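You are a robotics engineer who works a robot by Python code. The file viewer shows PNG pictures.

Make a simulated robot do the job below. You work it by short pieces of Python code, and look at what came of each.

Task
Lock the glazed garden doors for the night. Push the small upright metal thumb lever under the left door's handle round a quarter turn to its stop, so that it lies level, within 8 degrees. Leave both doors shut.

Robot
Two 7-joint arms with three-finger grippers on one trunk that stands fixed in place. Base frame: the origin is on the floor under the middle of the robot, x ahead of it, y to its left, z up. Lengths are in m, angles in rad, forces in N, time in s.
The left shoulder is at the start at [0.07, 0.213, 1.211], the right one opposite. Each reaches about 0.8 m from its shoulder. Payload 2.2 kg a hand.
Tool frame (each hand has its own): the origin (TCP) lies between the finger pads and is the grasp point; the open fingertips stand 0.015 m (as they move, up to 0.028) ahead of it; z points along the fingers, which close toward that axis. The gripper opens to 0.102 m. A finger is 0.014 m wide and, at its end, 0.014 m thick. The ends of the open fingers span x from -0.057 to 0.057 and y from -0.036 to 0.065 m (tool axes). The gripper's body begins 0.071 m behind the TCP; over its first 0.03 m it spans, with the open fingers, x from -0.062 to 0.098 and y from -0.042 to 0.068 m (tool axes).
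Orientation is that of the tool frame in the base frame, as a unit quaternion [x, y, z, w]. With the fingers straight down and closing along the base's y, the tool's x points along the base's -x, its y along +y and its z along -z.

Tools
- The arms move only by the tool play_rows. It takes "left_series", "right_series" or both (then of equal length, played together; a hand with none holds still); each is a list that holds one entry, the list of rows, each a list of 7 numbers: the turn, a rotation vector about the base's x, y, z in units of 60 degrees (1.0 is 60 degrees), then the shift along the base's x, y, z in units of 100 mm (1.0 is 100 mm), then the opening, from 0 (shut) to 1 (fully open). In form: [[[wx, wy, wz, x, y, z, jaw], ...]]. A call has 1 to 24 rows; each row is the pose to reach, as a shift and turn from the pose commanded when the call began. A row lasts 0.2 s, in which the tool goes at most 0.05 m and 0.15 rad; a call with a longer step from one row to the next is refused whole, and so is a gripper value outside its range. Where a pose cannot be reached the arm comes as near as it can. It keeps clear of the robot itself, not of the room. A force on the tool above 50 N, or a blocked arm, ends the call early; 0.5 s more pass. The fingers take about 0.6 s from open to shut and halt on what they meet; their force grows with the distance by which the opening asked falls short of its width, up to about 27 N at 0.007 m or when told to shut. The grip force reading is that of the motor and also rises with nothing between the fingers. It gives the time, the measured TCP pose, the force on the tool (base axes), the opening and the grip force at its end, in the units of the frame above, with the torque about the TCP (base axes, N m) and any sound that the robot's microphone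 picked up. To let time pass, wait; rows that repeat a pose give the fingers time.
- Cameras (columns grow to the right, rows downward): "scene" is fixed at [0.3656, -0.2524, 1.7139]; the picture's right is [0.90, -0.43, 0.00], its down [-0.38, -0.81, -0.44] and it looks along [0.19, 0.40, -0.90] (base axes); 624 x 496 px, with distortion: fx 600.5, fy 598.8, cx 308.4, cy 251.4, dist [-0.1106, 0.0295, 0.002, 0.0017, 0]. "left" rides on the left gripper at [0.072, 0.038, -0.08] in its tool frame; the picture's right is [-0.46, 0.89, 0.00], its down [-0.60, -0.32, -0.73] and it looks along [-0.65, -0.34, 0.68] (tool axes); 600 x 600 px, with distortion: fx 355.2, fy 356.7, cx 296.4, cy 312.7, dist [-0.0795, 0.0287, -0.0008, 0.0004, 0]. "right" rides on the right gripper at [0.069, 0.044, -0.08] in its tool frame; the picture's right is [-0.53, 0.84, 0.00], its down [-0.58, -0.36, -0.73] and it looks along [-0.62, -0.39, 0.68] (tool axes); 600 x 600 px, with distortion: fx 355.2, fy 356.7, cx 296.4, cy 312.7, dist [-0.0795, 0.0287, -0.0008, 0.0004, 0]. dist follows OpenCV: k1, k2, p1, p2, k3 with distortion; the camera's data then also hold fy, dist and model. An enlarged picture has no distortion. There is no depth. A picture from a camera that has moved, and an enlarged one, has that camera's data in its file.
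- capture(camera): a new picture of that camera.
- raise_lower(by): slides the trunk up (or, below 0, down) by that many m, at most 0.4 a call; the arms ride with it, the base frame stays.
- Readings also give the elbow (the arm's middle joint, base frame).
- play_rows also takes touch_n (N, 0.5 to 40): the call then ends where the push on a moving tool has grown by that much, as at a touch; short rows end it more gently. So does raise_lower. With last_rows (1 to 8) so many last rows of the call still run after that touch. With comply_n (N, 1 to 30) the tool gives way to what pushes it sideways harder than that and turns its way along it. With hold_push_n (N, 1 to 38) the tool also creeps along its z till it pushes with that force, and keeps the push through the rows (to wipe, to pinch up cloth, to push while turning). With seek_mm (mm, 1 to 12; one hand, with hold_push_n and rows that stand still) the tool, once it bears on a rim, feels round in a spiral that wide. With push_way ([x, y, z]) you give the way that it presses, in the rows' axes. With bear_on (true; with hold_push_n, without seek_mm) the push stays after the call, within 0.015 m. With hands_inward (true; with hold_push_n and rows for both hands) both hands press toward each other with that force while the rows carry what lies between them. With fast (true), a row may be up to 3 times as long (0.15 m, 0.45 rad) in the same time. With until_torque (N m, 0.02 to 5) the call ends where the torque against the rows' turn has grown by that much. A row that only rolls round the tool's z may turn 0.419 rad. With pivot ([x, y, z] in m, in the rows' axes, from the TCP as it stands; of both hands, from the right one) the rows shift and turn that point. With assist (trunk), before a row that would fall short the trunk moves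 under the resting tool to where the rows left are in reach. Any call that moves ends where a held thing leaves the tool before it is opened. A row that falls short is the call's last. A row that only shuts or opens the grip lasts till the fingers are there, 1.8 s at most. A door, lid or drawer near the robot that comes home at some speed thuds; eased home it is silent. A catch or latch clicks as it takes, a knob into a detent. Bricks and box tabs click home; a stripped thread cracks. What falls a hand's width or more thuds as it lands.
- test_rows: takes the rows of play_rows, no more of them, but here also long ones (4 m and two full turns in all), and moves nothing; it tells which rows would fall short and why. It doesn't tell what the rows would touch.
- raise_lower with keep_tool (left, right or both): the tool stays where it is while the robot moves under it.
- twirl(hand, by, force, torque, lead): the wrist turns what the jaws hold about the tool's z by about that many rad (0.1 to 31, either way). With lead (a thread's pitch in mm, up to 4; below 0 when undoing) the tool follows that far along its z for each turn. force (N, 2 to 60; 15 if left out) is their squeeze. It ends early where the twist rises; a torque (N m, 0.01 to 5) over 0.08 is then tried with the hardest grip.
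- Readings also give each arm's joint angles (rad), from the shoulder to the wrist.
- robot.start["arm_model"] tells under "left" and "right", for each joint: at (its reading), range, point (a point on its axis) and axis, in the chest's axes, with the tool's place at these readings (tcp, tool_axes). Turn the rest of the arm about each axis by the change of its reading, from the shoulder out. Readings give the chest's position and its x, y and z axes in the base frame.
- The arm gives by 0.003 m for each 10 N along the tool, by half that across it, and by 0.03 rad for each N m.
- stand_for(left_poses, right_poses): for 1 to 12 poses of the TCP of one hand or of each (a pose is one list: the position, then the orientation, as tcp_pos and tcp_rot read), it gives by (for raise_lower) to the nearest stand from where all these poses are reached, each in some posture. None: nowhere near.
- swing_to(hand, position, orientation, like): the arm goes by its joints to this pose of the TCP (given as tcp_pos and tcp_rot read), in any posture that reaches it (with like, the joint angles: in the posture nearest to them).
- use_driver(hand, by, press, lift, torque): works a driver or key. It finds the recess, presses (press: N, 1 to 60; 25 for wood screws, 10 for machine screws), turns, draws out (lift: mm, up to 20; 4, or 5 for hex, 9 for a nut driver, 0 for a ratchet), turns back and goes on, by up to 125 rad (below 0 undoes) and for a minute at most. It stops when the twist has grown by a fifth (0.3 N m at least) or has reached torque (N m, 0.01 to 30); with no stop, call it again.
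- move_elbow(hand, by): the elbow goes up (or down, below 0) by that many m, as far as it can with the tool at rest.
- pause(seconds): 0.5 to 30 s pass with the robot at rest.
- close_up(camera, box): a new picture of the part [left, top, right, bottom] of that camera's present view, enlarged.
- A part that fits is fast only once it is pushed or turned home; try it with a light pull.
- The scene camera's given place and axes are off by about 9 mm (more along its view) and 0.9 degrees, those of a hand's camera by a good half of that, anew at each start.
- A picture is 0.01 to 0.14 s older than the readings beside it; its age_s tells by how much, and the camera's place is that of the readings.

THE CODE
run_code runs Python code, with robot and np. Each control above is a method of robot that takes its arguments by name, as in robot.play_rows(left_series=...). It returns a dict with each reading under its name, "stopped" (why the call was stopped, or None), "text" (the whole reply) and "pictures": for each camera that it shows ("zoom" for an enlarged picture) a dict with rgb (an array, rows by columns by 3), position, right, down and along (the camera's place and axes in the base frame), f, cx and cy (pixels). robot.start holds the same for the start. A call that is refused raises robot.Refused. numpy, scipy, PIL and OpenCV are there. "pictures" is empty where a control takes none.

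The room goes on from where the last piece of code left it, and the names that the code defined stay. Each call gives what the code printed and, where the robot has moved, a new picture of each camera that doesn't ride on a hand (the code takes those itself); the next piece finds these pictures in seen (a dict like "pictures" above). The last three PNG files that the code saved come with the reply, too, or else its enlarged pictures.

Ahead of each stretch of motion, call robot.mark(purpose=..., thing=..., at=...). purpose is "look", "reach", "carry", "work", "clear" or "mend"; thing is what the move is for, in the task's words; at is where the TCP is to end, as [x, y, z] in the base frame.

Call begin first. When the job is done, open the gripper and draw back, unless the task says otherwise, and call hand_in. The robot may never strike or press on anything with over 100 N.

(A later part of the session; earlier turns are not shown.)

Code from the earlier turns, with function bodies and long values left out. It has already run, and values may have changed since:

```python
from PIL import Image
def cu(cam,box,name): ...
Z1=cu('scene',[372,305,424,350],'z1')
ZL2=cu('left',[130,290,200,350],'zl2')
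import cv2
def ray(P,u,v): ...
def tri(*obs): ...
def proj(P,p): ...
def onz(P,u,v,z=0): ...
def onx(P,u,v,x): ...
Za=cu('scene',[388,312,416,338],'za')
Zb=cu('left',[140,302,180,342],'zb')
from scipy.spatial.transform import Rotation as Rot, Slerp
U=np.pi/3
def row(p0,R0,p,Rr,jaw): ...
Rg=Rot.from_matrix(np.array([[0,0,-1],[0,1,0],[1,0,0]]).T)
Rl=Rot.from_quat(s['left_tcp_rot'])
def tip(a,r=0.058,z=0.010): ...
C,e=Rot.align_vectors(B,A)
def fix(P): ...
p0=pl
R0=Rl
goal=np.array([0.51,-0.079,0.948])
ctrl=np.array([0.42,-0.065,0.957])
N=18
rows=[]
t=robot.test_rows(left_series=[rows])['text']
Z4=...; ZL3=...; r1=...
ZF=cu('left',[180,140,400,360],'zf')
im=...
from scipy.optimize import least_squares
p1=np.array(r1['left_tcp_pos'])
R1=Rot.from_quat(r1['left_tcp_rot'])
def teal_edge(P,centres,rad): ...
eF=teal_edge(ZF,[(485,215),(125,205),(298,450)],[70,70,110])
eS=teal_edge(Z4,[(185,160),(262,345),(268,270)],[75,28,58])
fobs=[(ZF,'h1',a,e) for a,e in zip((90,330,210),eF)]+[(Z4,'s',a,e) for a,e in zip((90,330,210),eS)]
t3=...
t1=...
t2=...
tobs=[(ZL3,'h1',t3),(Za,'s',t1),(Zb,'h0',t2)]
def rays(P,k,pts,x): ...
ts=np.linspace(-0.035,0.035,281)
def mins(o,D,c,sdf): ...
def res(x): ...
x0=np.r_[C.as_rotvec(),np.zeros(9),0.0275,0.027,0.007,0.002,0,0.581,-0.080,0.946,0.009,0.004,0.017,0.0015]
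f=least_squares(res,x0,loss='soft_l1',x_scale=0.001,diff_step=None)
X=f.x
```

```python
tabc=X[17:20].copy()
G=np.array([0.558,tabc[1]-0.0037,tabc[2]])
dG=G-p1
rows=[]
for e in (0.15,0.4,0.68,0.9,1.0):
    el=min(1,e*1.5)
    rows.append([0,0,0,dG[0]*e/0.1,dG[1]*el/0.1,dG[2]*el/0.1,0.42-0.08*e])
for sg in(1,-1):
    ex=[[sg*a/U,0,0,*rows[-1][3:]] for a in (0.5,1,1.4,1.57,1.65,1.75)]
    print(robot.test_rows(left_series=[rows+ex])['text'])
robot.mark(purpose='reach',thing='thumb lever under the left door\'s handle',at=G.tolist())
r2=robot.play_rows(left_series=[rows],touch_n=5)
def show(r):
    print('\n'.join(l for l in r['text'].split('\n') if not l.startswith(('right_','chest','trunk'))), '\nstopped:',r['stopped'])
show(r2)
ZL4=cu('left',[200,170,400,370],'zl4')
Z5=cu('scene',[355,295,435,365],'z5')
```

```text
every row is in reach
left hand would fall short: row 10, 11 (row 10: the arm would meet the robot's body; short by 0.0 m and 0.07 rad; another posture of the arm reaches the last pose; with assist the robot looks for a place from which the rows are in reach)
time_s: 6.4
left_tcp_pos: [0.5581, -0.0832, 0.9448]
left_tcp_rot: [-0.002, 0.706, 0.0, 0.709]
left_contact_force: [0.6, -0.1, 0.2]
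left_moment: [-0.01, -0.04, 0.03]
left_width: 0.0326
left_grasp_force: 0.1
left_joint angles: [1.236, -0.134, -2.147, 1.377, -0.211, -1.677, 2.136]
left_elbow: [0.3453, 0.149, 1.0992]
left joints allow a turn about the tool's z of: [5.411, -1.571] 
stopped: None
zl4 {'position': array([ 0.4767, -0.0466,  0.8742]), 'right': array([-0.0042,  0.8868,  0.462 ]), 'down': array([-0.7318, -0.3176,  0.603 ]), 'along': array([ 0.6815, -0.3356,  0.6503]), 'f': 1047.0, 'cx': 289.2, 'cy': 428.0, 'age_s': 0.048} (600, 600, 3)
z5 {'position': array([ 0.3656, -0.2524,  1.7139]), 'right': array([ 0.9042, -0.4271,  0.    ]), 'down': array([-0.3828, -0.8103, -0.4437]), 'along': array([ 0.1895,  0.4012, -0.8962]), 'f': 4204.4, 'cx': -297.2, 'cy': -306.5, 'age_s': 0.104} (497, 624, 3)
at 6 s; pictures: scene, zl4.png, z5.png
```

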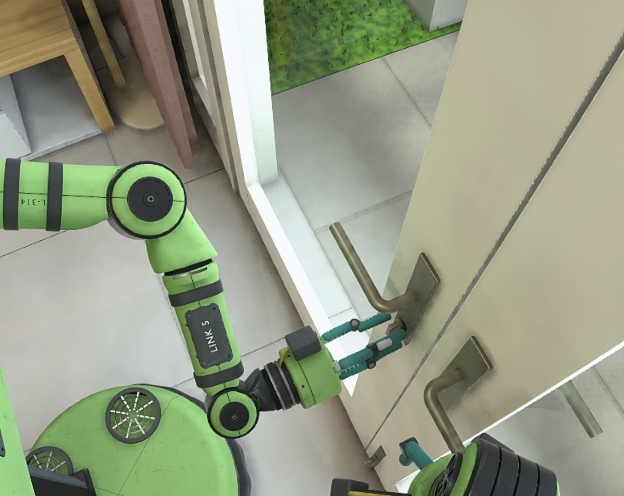

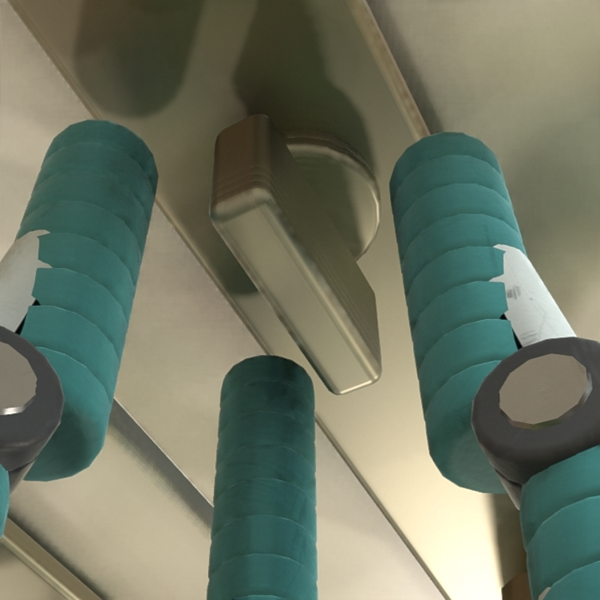

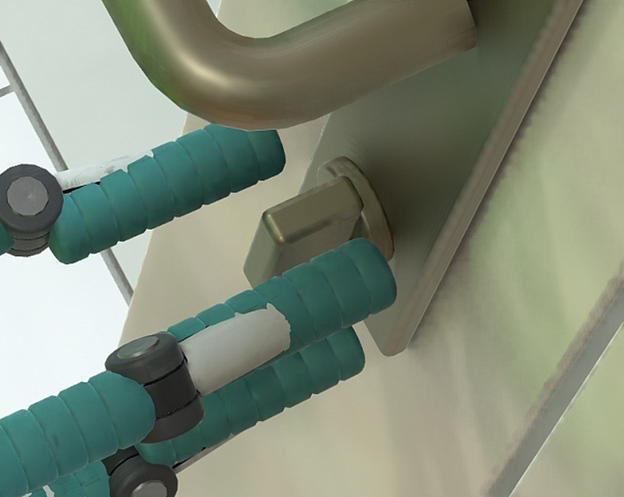

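```python
r3=robot.play_rows(left_series=[[[0,0,0,0,0,0,0.2],[0,0,0,0,0,0,0.07]]])
show(r3)
ZL5=cu('left',[200,170,400,370],'zl5')
Z6=cu('scene',[355,295,435,365],'z6')
```

```text
time_s: 7.4
left_tcp_pos: [0.5578, -0.0823, 0.9443]
left_tcp_rot: [-0.002, 0.706, 0.001, 0.708]
left_contact_force: [2.6, 0.7, 0.5]
left_mean force: [0.8, 0.16, 0.11]
left_moment: [0.01, -0.03, 0.01]
left_width: 0.0128
left_grasp_force: 18.8
left_joint angles: [1.236, -0.133, -2.147, 1.381, -0.211, -1.679, 2.135]
left_elbow: [0.345, 0.1508, 1.0975]
left joints allow a turn about the tool's z of: [5.411, -1.571] 
stopped: None
zl5 {'position': array([ 0.4785, -0.0455,  0.8732]), 'right': array([-0.0046,  0.8856,  0.4644]), 'down': array([-0.7326, -0.319 ,  0.6011]), 'along': array([ 0.6806, -0.3375,  0.6502]), 'f': 1047.0, 'cx': 289.2, 'cy': 428.0, 'age_s': 0.047} (600, 600, 3)
z6 {'position': array([ 0.3656, -0.2524,  1.7139]), 'right': array([ 0.9042, -0.4271,  0.    ]), 'down': array([-0.3828, -0.8103, -0.4437]), 'along': array([ 0.1895,  0.4012, -0.8962]), 'f': 4204.4, 'cx': -297.2, 'cy': -306.5, 'age_s': 0.103} (497, 624, 3)
at 7 s; pictures: scene, zl5.png, z6.png
```

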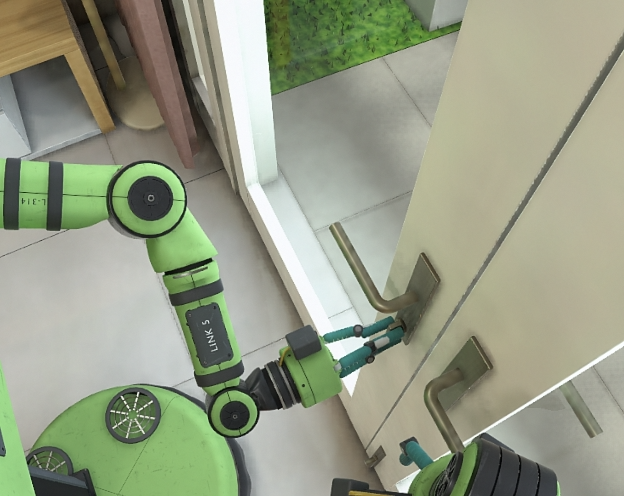

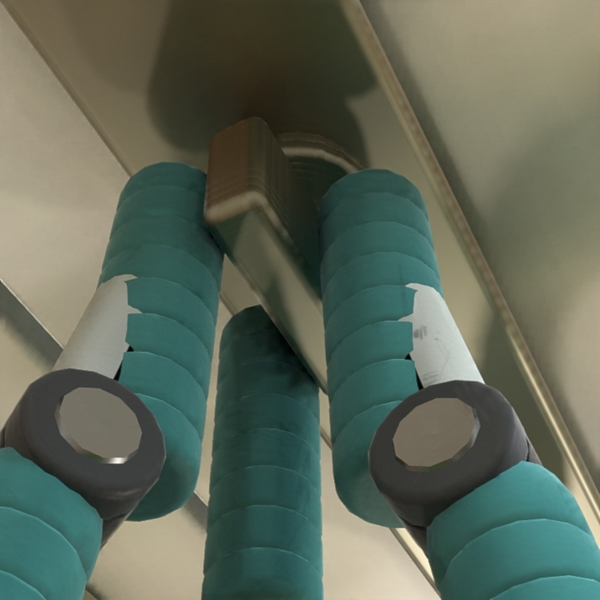

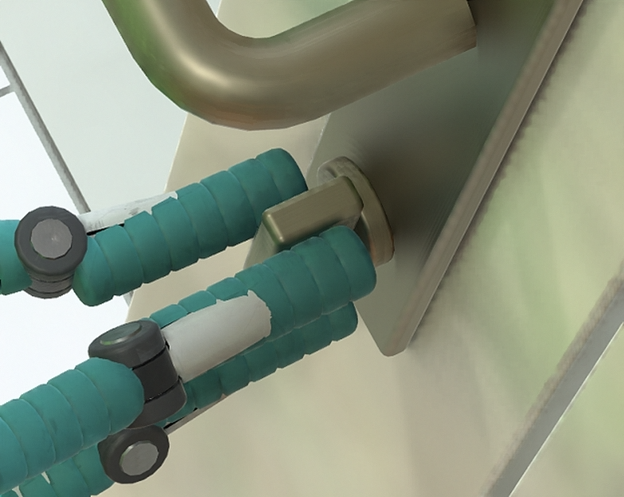

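```python
piv=np.array([0.0,0.0033,0.0004])
robot.mark(purpose='work',thing='thumb lever under the left door\'s handle',at=[0.558,float(tabc[1]),float(tabc[2]-0.0035)])
r4=robot.play_rows(left_series=[[[a/U,0,0,0,0,0,0.07] for a in (0.04,0.10,0.17,0.25,0.33,0.40)]],pivot=piv.tolist(),until_torque=0.3)
show(r4)
ZL6=cu('left',[200,170,400,370],'zl6')
Z7=cu('scene',[355,295,435,365],'z7')
```

```text
time_s: 8.3
left_tcp_pos: [0.5578, -0.0823, 0.9442]
left_tcp_rot: [0.0, 0.706, 0.004, 0.708]
left_contact_force: [0.6, 0.7, 0.1]
left_moment: [-0.08, 0.01, -0.02]
left_width: 0.0131
left_grasp_force: 19.3
left_joint angles: [1.232, -0.133, -2.143, 1.377, -0.215, -1.677, 2.124]
left_elbow: [0.3442, 0.1499, 1.0958]
left joints allow a turn about the tool's z of: [5.411, -1.571]
stopped in row 3 (left hand): the torque grew by the amount asked; the commanded pose is now the measured one 
stopped: stopped in row 3 (left hand): the torque grew by the amount asked; the commanded pose is now the measured one
zl6 {'position': array([ 0.4779, -0.0437,  0.8727]), 'right': array([-0.0067,  0.882 ,  0.4712]), 'down': array([-0.7308, -0.3259,  0.5998]), 'along': array([ 0.6825, -0.3403,  0.6468]), 'f': 1047.0, 'cx': 289.2, 'cy': 428.0, 'age_s': 0.049} (600, 600, 3)
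z7 {'position': array([ 0.3656, -0.2524,  1.7139]), 'right': array([ 0.9042, -0.4271,  0.    ]), 'down': array([-0.3828, -0.8103, -0.4437]), 'along': array([ 0.1895,  0.4012, -0.8962]), 'f': 4204.4, 'cx': -297.2, 'cy': -306.5, 'age_s': 0.106} (497, 624, 3)
at 8 s; pictures: scene, zl6.png, z7.png
```

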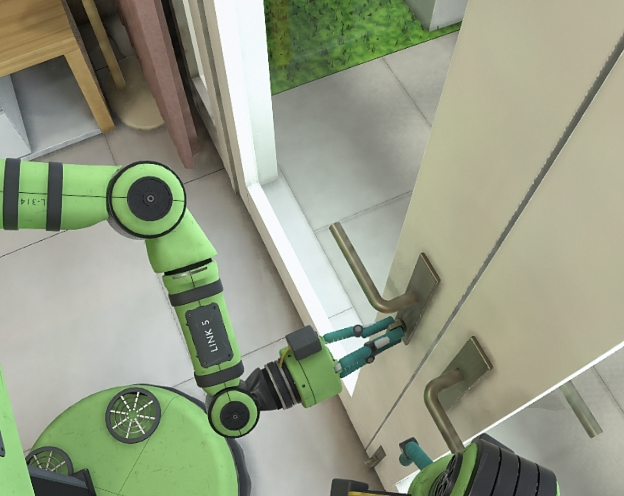

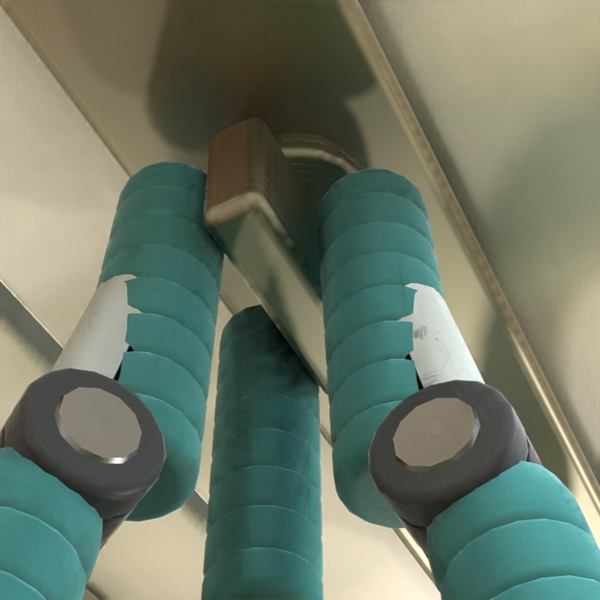

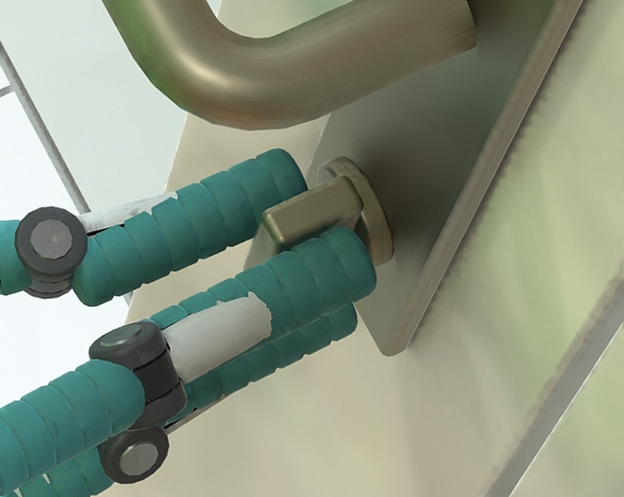

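```python
def pivrows(angs,pv,jaw):
    return [[a/U,0,0,*((pv-Rot.from_rotvec([a,0,0]).apply(pv))/0.1),jaw] for a in angs]
print(robot.test_rows(left_series=[pivrows(-np.r_[np.arange(0.1,1.51,0.1),1.55,1.58,1.61,1.64,1.67,1.70],piv,0.07)])['text'])
robot.mark(purpose='work',thing='thumb lever under the left door\'s handle',at=[0.558,float(tabc[1]),float(tabc[2]+0.003)])
r5=robot.play_rows(left_series=[[[-a/U,0,0,0,0,0,0.07] for a in (0.04,0.10,0.17,0.25,0.33,0.40)]],pivot=piv.tolist(),until_torque=0.38)
show(r5)
ZL7=cu('left',[200,170,400,370],'zl7')
Z8=cu('scene',[355,295,435,365],'z8')
```

```text
left hand would fall short: row 20, 21 (row 20: the arm would meet the robot's body; short by 0.0 m and 0.052 rad; another posture of the arm reaches the last pose; with assist the robot looks for a place from which the rows are in reach)
time_s: 9.9
left_tcp_pos: [0.5578, -0.0823, 0.9465]
left_tcp_rot: [-0.139, 0.693, -0.136, 0.695]
left_contact_force: [-0.2, -0.7, 1.0]
left_moment: [0.03, -0.03, 0.02]
left_width: 0.0129
left_grasp_force: 18.6
left_joint angles: [1.171, -0.091, -2.049, 1.386, -0.312, -1.658, 2.436]
left_elbow: [0.3373, 0.1617, 1.0802]
left joints allow a turn about the tool's z of: [5.934, -1.047] 
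stopped: None
zl7 {'position': array([ 0.4781, -0.0761,  0.8657]), 'right': array([-0.0069,  0.9956,  0.0933]), 'down': array([-0.7309, -0.0686,  0.6791]), 'along': array([ 0.6825, -0.0635,  0.7282]), 'f': 1047.0, 'cx': 289.2, 'cy': 428.0, 'age_s': 0.025} (600, 600, 3)
z8 {'position': array([ 0.3656, -0.2524,  1.7139]), 'right': array([ 0.9042, -0.4271,  0.    ]), 'down': array([-0.3828, -0.8103, -0.4437]), 'along': array([ 0.1895,  0.4012, -0.8962]), 'f': 4204.4, 'cx': -297.2, 'cy': -306.5, 'age_s': 0.114} (497, 624, 3)
at 10 s; pictures: scene, zl7.png, z8.png
```

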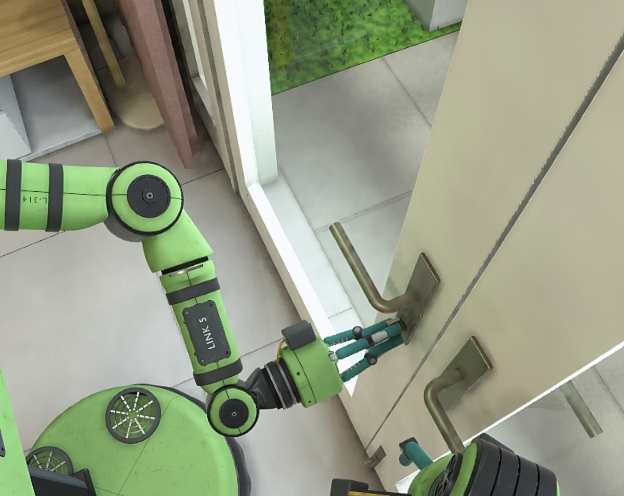

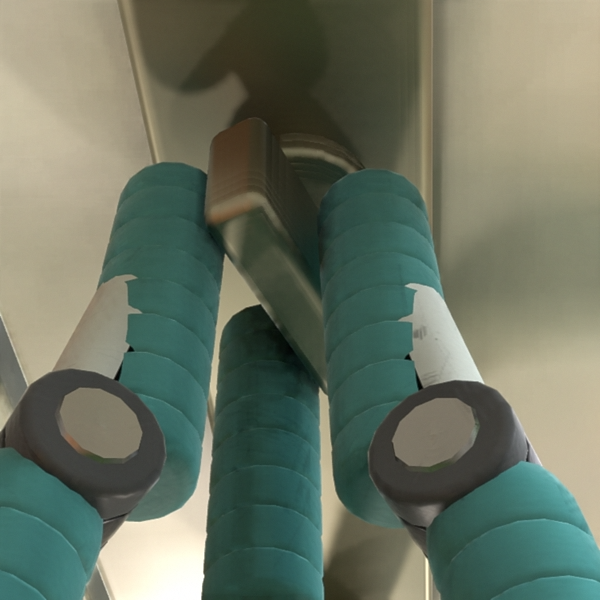

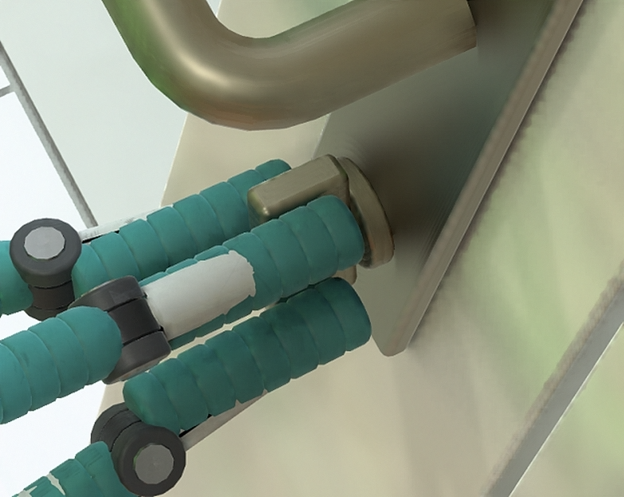

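```python
pv=Rot.from_rotvec([-0.40,0,0]).apply(piv)
angs=-np.array([0.06,0.16,0.28,0.40,0.52,0.64,0.75,0.85,0.94,1.02,1.08,1.13,1.17,1.205,1.24])
t=robot.test_rows(left_series=[pivrows(angs,pv,0.07)])['text'];print(t)
if t.startswith('every'):
    r6=robot.play_rows(left_series=[[[a/U,0,0,0,0,0,0.07] for a in angs]],pivot=pv.tolist(),until_torque=0.25)
    show(r6)
    print(np.degrees((Rot.from_quat(r6['left_tcp_rot'])*Rg.inv()).as_rotvec()))
    ZL8=cu('left',[200,170,400,370],'zl8')
    Z9=cu('scene',[355,295,435,365],'z9')
```

```text
every row is in reach
time_s: 13.4
left_tcp_pos: [0.5581, -0.0784, 0.9485]
left_tcp_rot: [0.506, -0.497, 0.499, -0.497]
left_contact_force: [-0.2, -0.1, 0.1]
left_moment: [0.13, 0.04, -0.02]
left_width: 0.0129
left_grasp_force: 18.7
left_joint angles: [0.401, -0.099, -1.042, 1.41, -1.197, -1.068, 3.002]
left_elbow: [0.198, 0.1578, 0.9408]
left joints allow a turn about the tool's z of: [6.283, 0.0]
stopped in row 15 (left hand): the torque grew by the amount asked; the commanded pose is now the measured one 
stopped: stopped in row 15 (left hand): the torque grew by the amount asked; the commanded pose is now the measured one
[-90.6298  -0.       0.6313]
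zl8 {'position': array([ 0.4783, -0.1509,  0.9125]), 'right': array([-0.0092,  0.4579, -0.889 ]), 'down': array([-0.7327,  0.6019,  0.3177]), 'along': array([0.6804, 0.6543, 0.3299]), 'f': 1047.0, 'cx': 289.2, 'cy': 428.0, 'age_s': 0.051} (600, 600, 3)
z9 {'position': array([ 0.3656, -0.2524,  1.7139]), 'right': array([ 0.9042, -0.4271,  0.    ]), 'down': array([-0.3828, -0.8103, -0.4437]), 'along': array([ 0.1895,  0.4012, -0.8962]), 'f': 4204.4, 'cx': -297.2, 'cy': -306.5, 'age_s': 0.108} (497, 624, 3)
at 13 s; pictures: scene, zl8.png, z9.png
```

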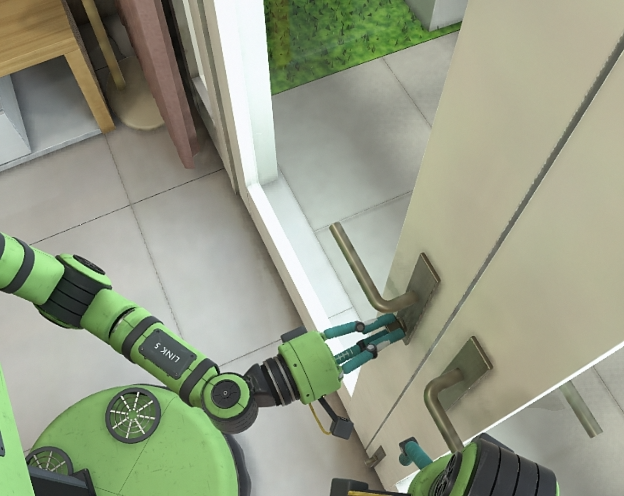

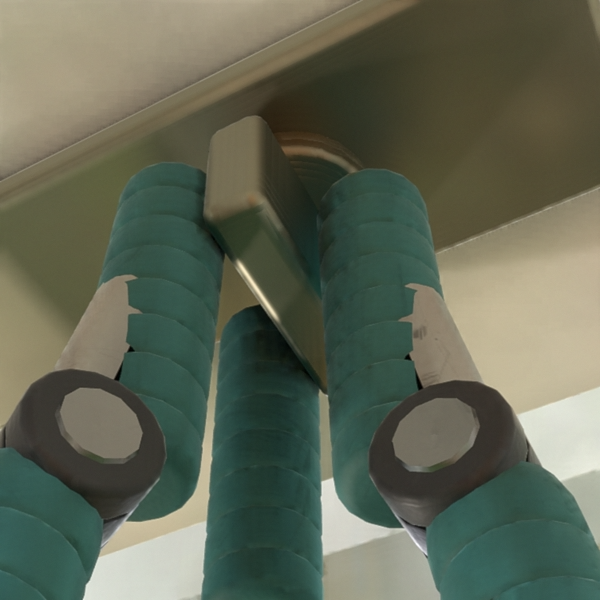

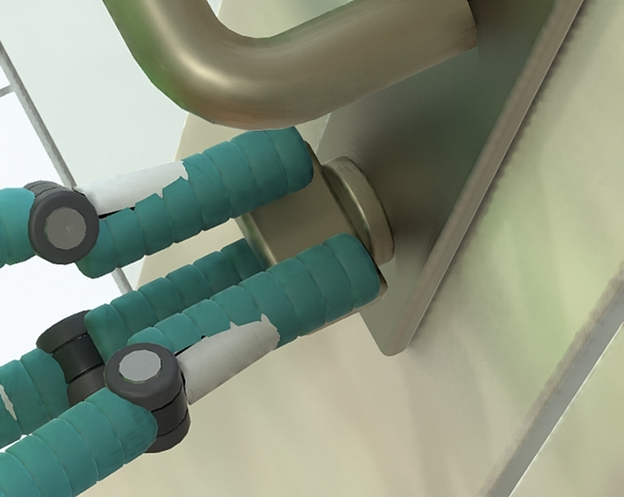

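```python
rows=[[0,0,0,0,0,0,0.42],[0,0,0,-0.08,0,0,0.45],[0,0,0,-0.22,0,0,0.5],[0.10/U,0,0,-0.42,0,0,0.55],[0.24/U,0,0,-0.64,0,0,0.6],[0.38/U,0,0,-0.83,0,0,0.65],[0.50/U,0,0,-0.95,0,0,0.7],[0.56/U,0,0,-1.0,0,0,0.7]]
t=robot.test_rows(left_series=[rows])['text'];print(t)
if t.startswith('every'):
    robot.mark(purpose='clear',thing='thumb lever under the left door\'s handle',at=[0.458,-0.0784,0.9485])
    r7=robot.play_rows(left_series=[rows]);show(r7)
    L2=robot.capture(camera='left')['pictures']['left'];c=proj(L2,tabc)
    ZL9=cu('left',[int(c[0]-60),int(c[1]-60),int(c[0]+60),int(c[1]+60)],'zl9')
    Z10=cu('scene',[372,305,424,350],'z10')
    Z11=cu('scene',[350,240,470,360],'z11')
```

```text
every row is in reach
time_s: 15.7
left_tcp_pos: [0.458, -0.0796, 0.9494]
left_tcp_rot: [-0.348, 0.618, -0.34, 0.618]
left_contact_force: [-0.4, 1.1, 0.5]
left_moment: [0.01, 0.0, -0.03]
left_width: 0.0695
left_grasp_force: 0.1
left_joint angles: [0.243, -0.017, -1.216, 1.676, -1.278, -1.271, 2.375]
left_elbow: [0.1523, 0.1831, 0.9209]
left joints allow a turn about the tool's z of: [6.109, -0.524] 
stopped: None
zl9 {'position': array([ 0.3783, -0.1204,  0.8787]), 'right': array([-0.0106,  0.8612, -0.5082]), 'down': array([-0.7319,  0.3397,  0.5908]), 'along': array([0.6814, 0.3781, 0.6267]), 'f': 1693.5, 'cx': 311.9, 'cy': 1129.0, 'age_s': 0.033} (600, 600, 3)
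z10 {'position': array([ 0.3656, -0.2524,  1.7139]), 'right': array([ 0.9042, -0.4271,  0.    ]), 'down': array([-0.3828, -0.8103, -0.4437]), 'along': array([ 0.1895,  0.4012, -0.8962]), 'f': 6547.2, 'cx': -668.8, 'cy': -587.2, 'age_s': 0.089} (497, 624, 3)
z11 {'position': array([ 0.3656, -0.2524,  1.7139]), 'right': array([ 0.9042, -0.4271,  0.    ]), 'down': array([-0.3828, -0.8103, -0.4437]), 'along': array([ 0.1895,  0.4012, -0.8962]), 'f': 2455.8, 'cx': -106.7, 'cy': 47.4, 'age_s': 0.089} (497, 624, 3)
at 16 s; pictures: scene, zl9.png, z10.png, z11.png
```

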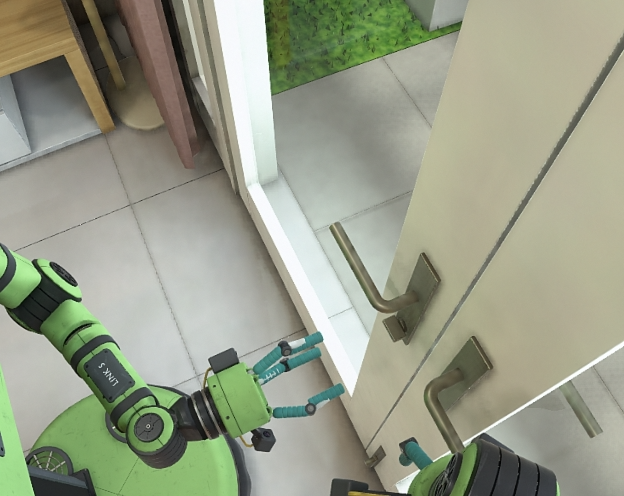

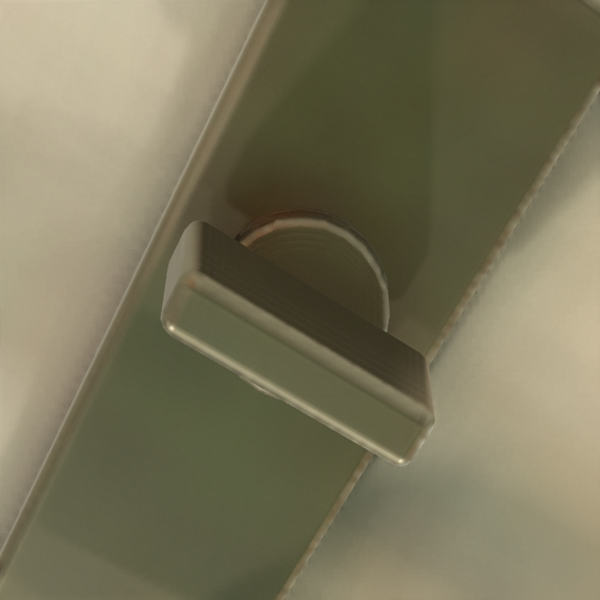

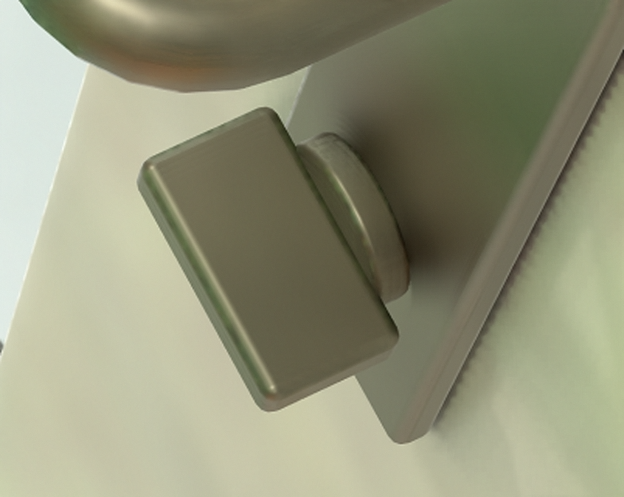

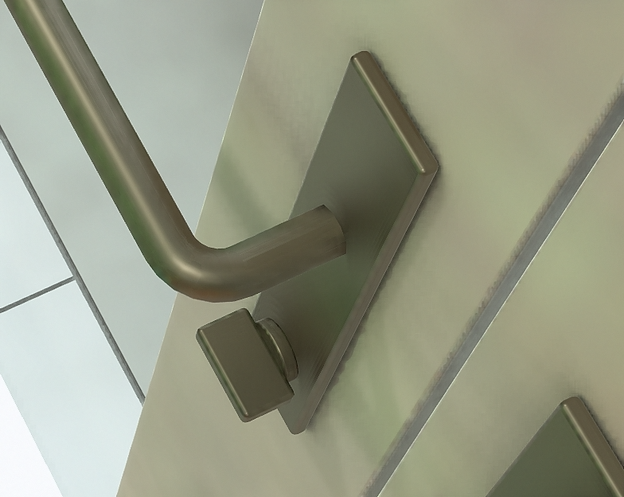

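```python
for P,a,b,x in [(ZL9,(171,329),(399,461),0.572),(ZL9,(205,223),(420,353),0.589),(fix(Z10),(139,190),(259,404),0.572)]:
    A_,B_=onx(P,*a,x),onx(P,*b,x);print(A_,B_,np.degrees(np.arctan((B_[2]-A_[2])/(B_[1]-A_[1]))))
```

```text
[ 0.572  -0.0929  0.9522] [ 0.572  -0.0628  0.9521] -0.19035072662994415
[ 0.589  -0.0925  0.946 ] [ 0.589  -0.0629  0.9458] -0.38712775415090867
[ 0.572  -0.0645  0.9405] [ 0.572  -0.095   0.9415] -1.877877447285361
at 16 s; pictures: none, as the robot has not moved
```

Request:
hand_in()

```text
Handed in.
```

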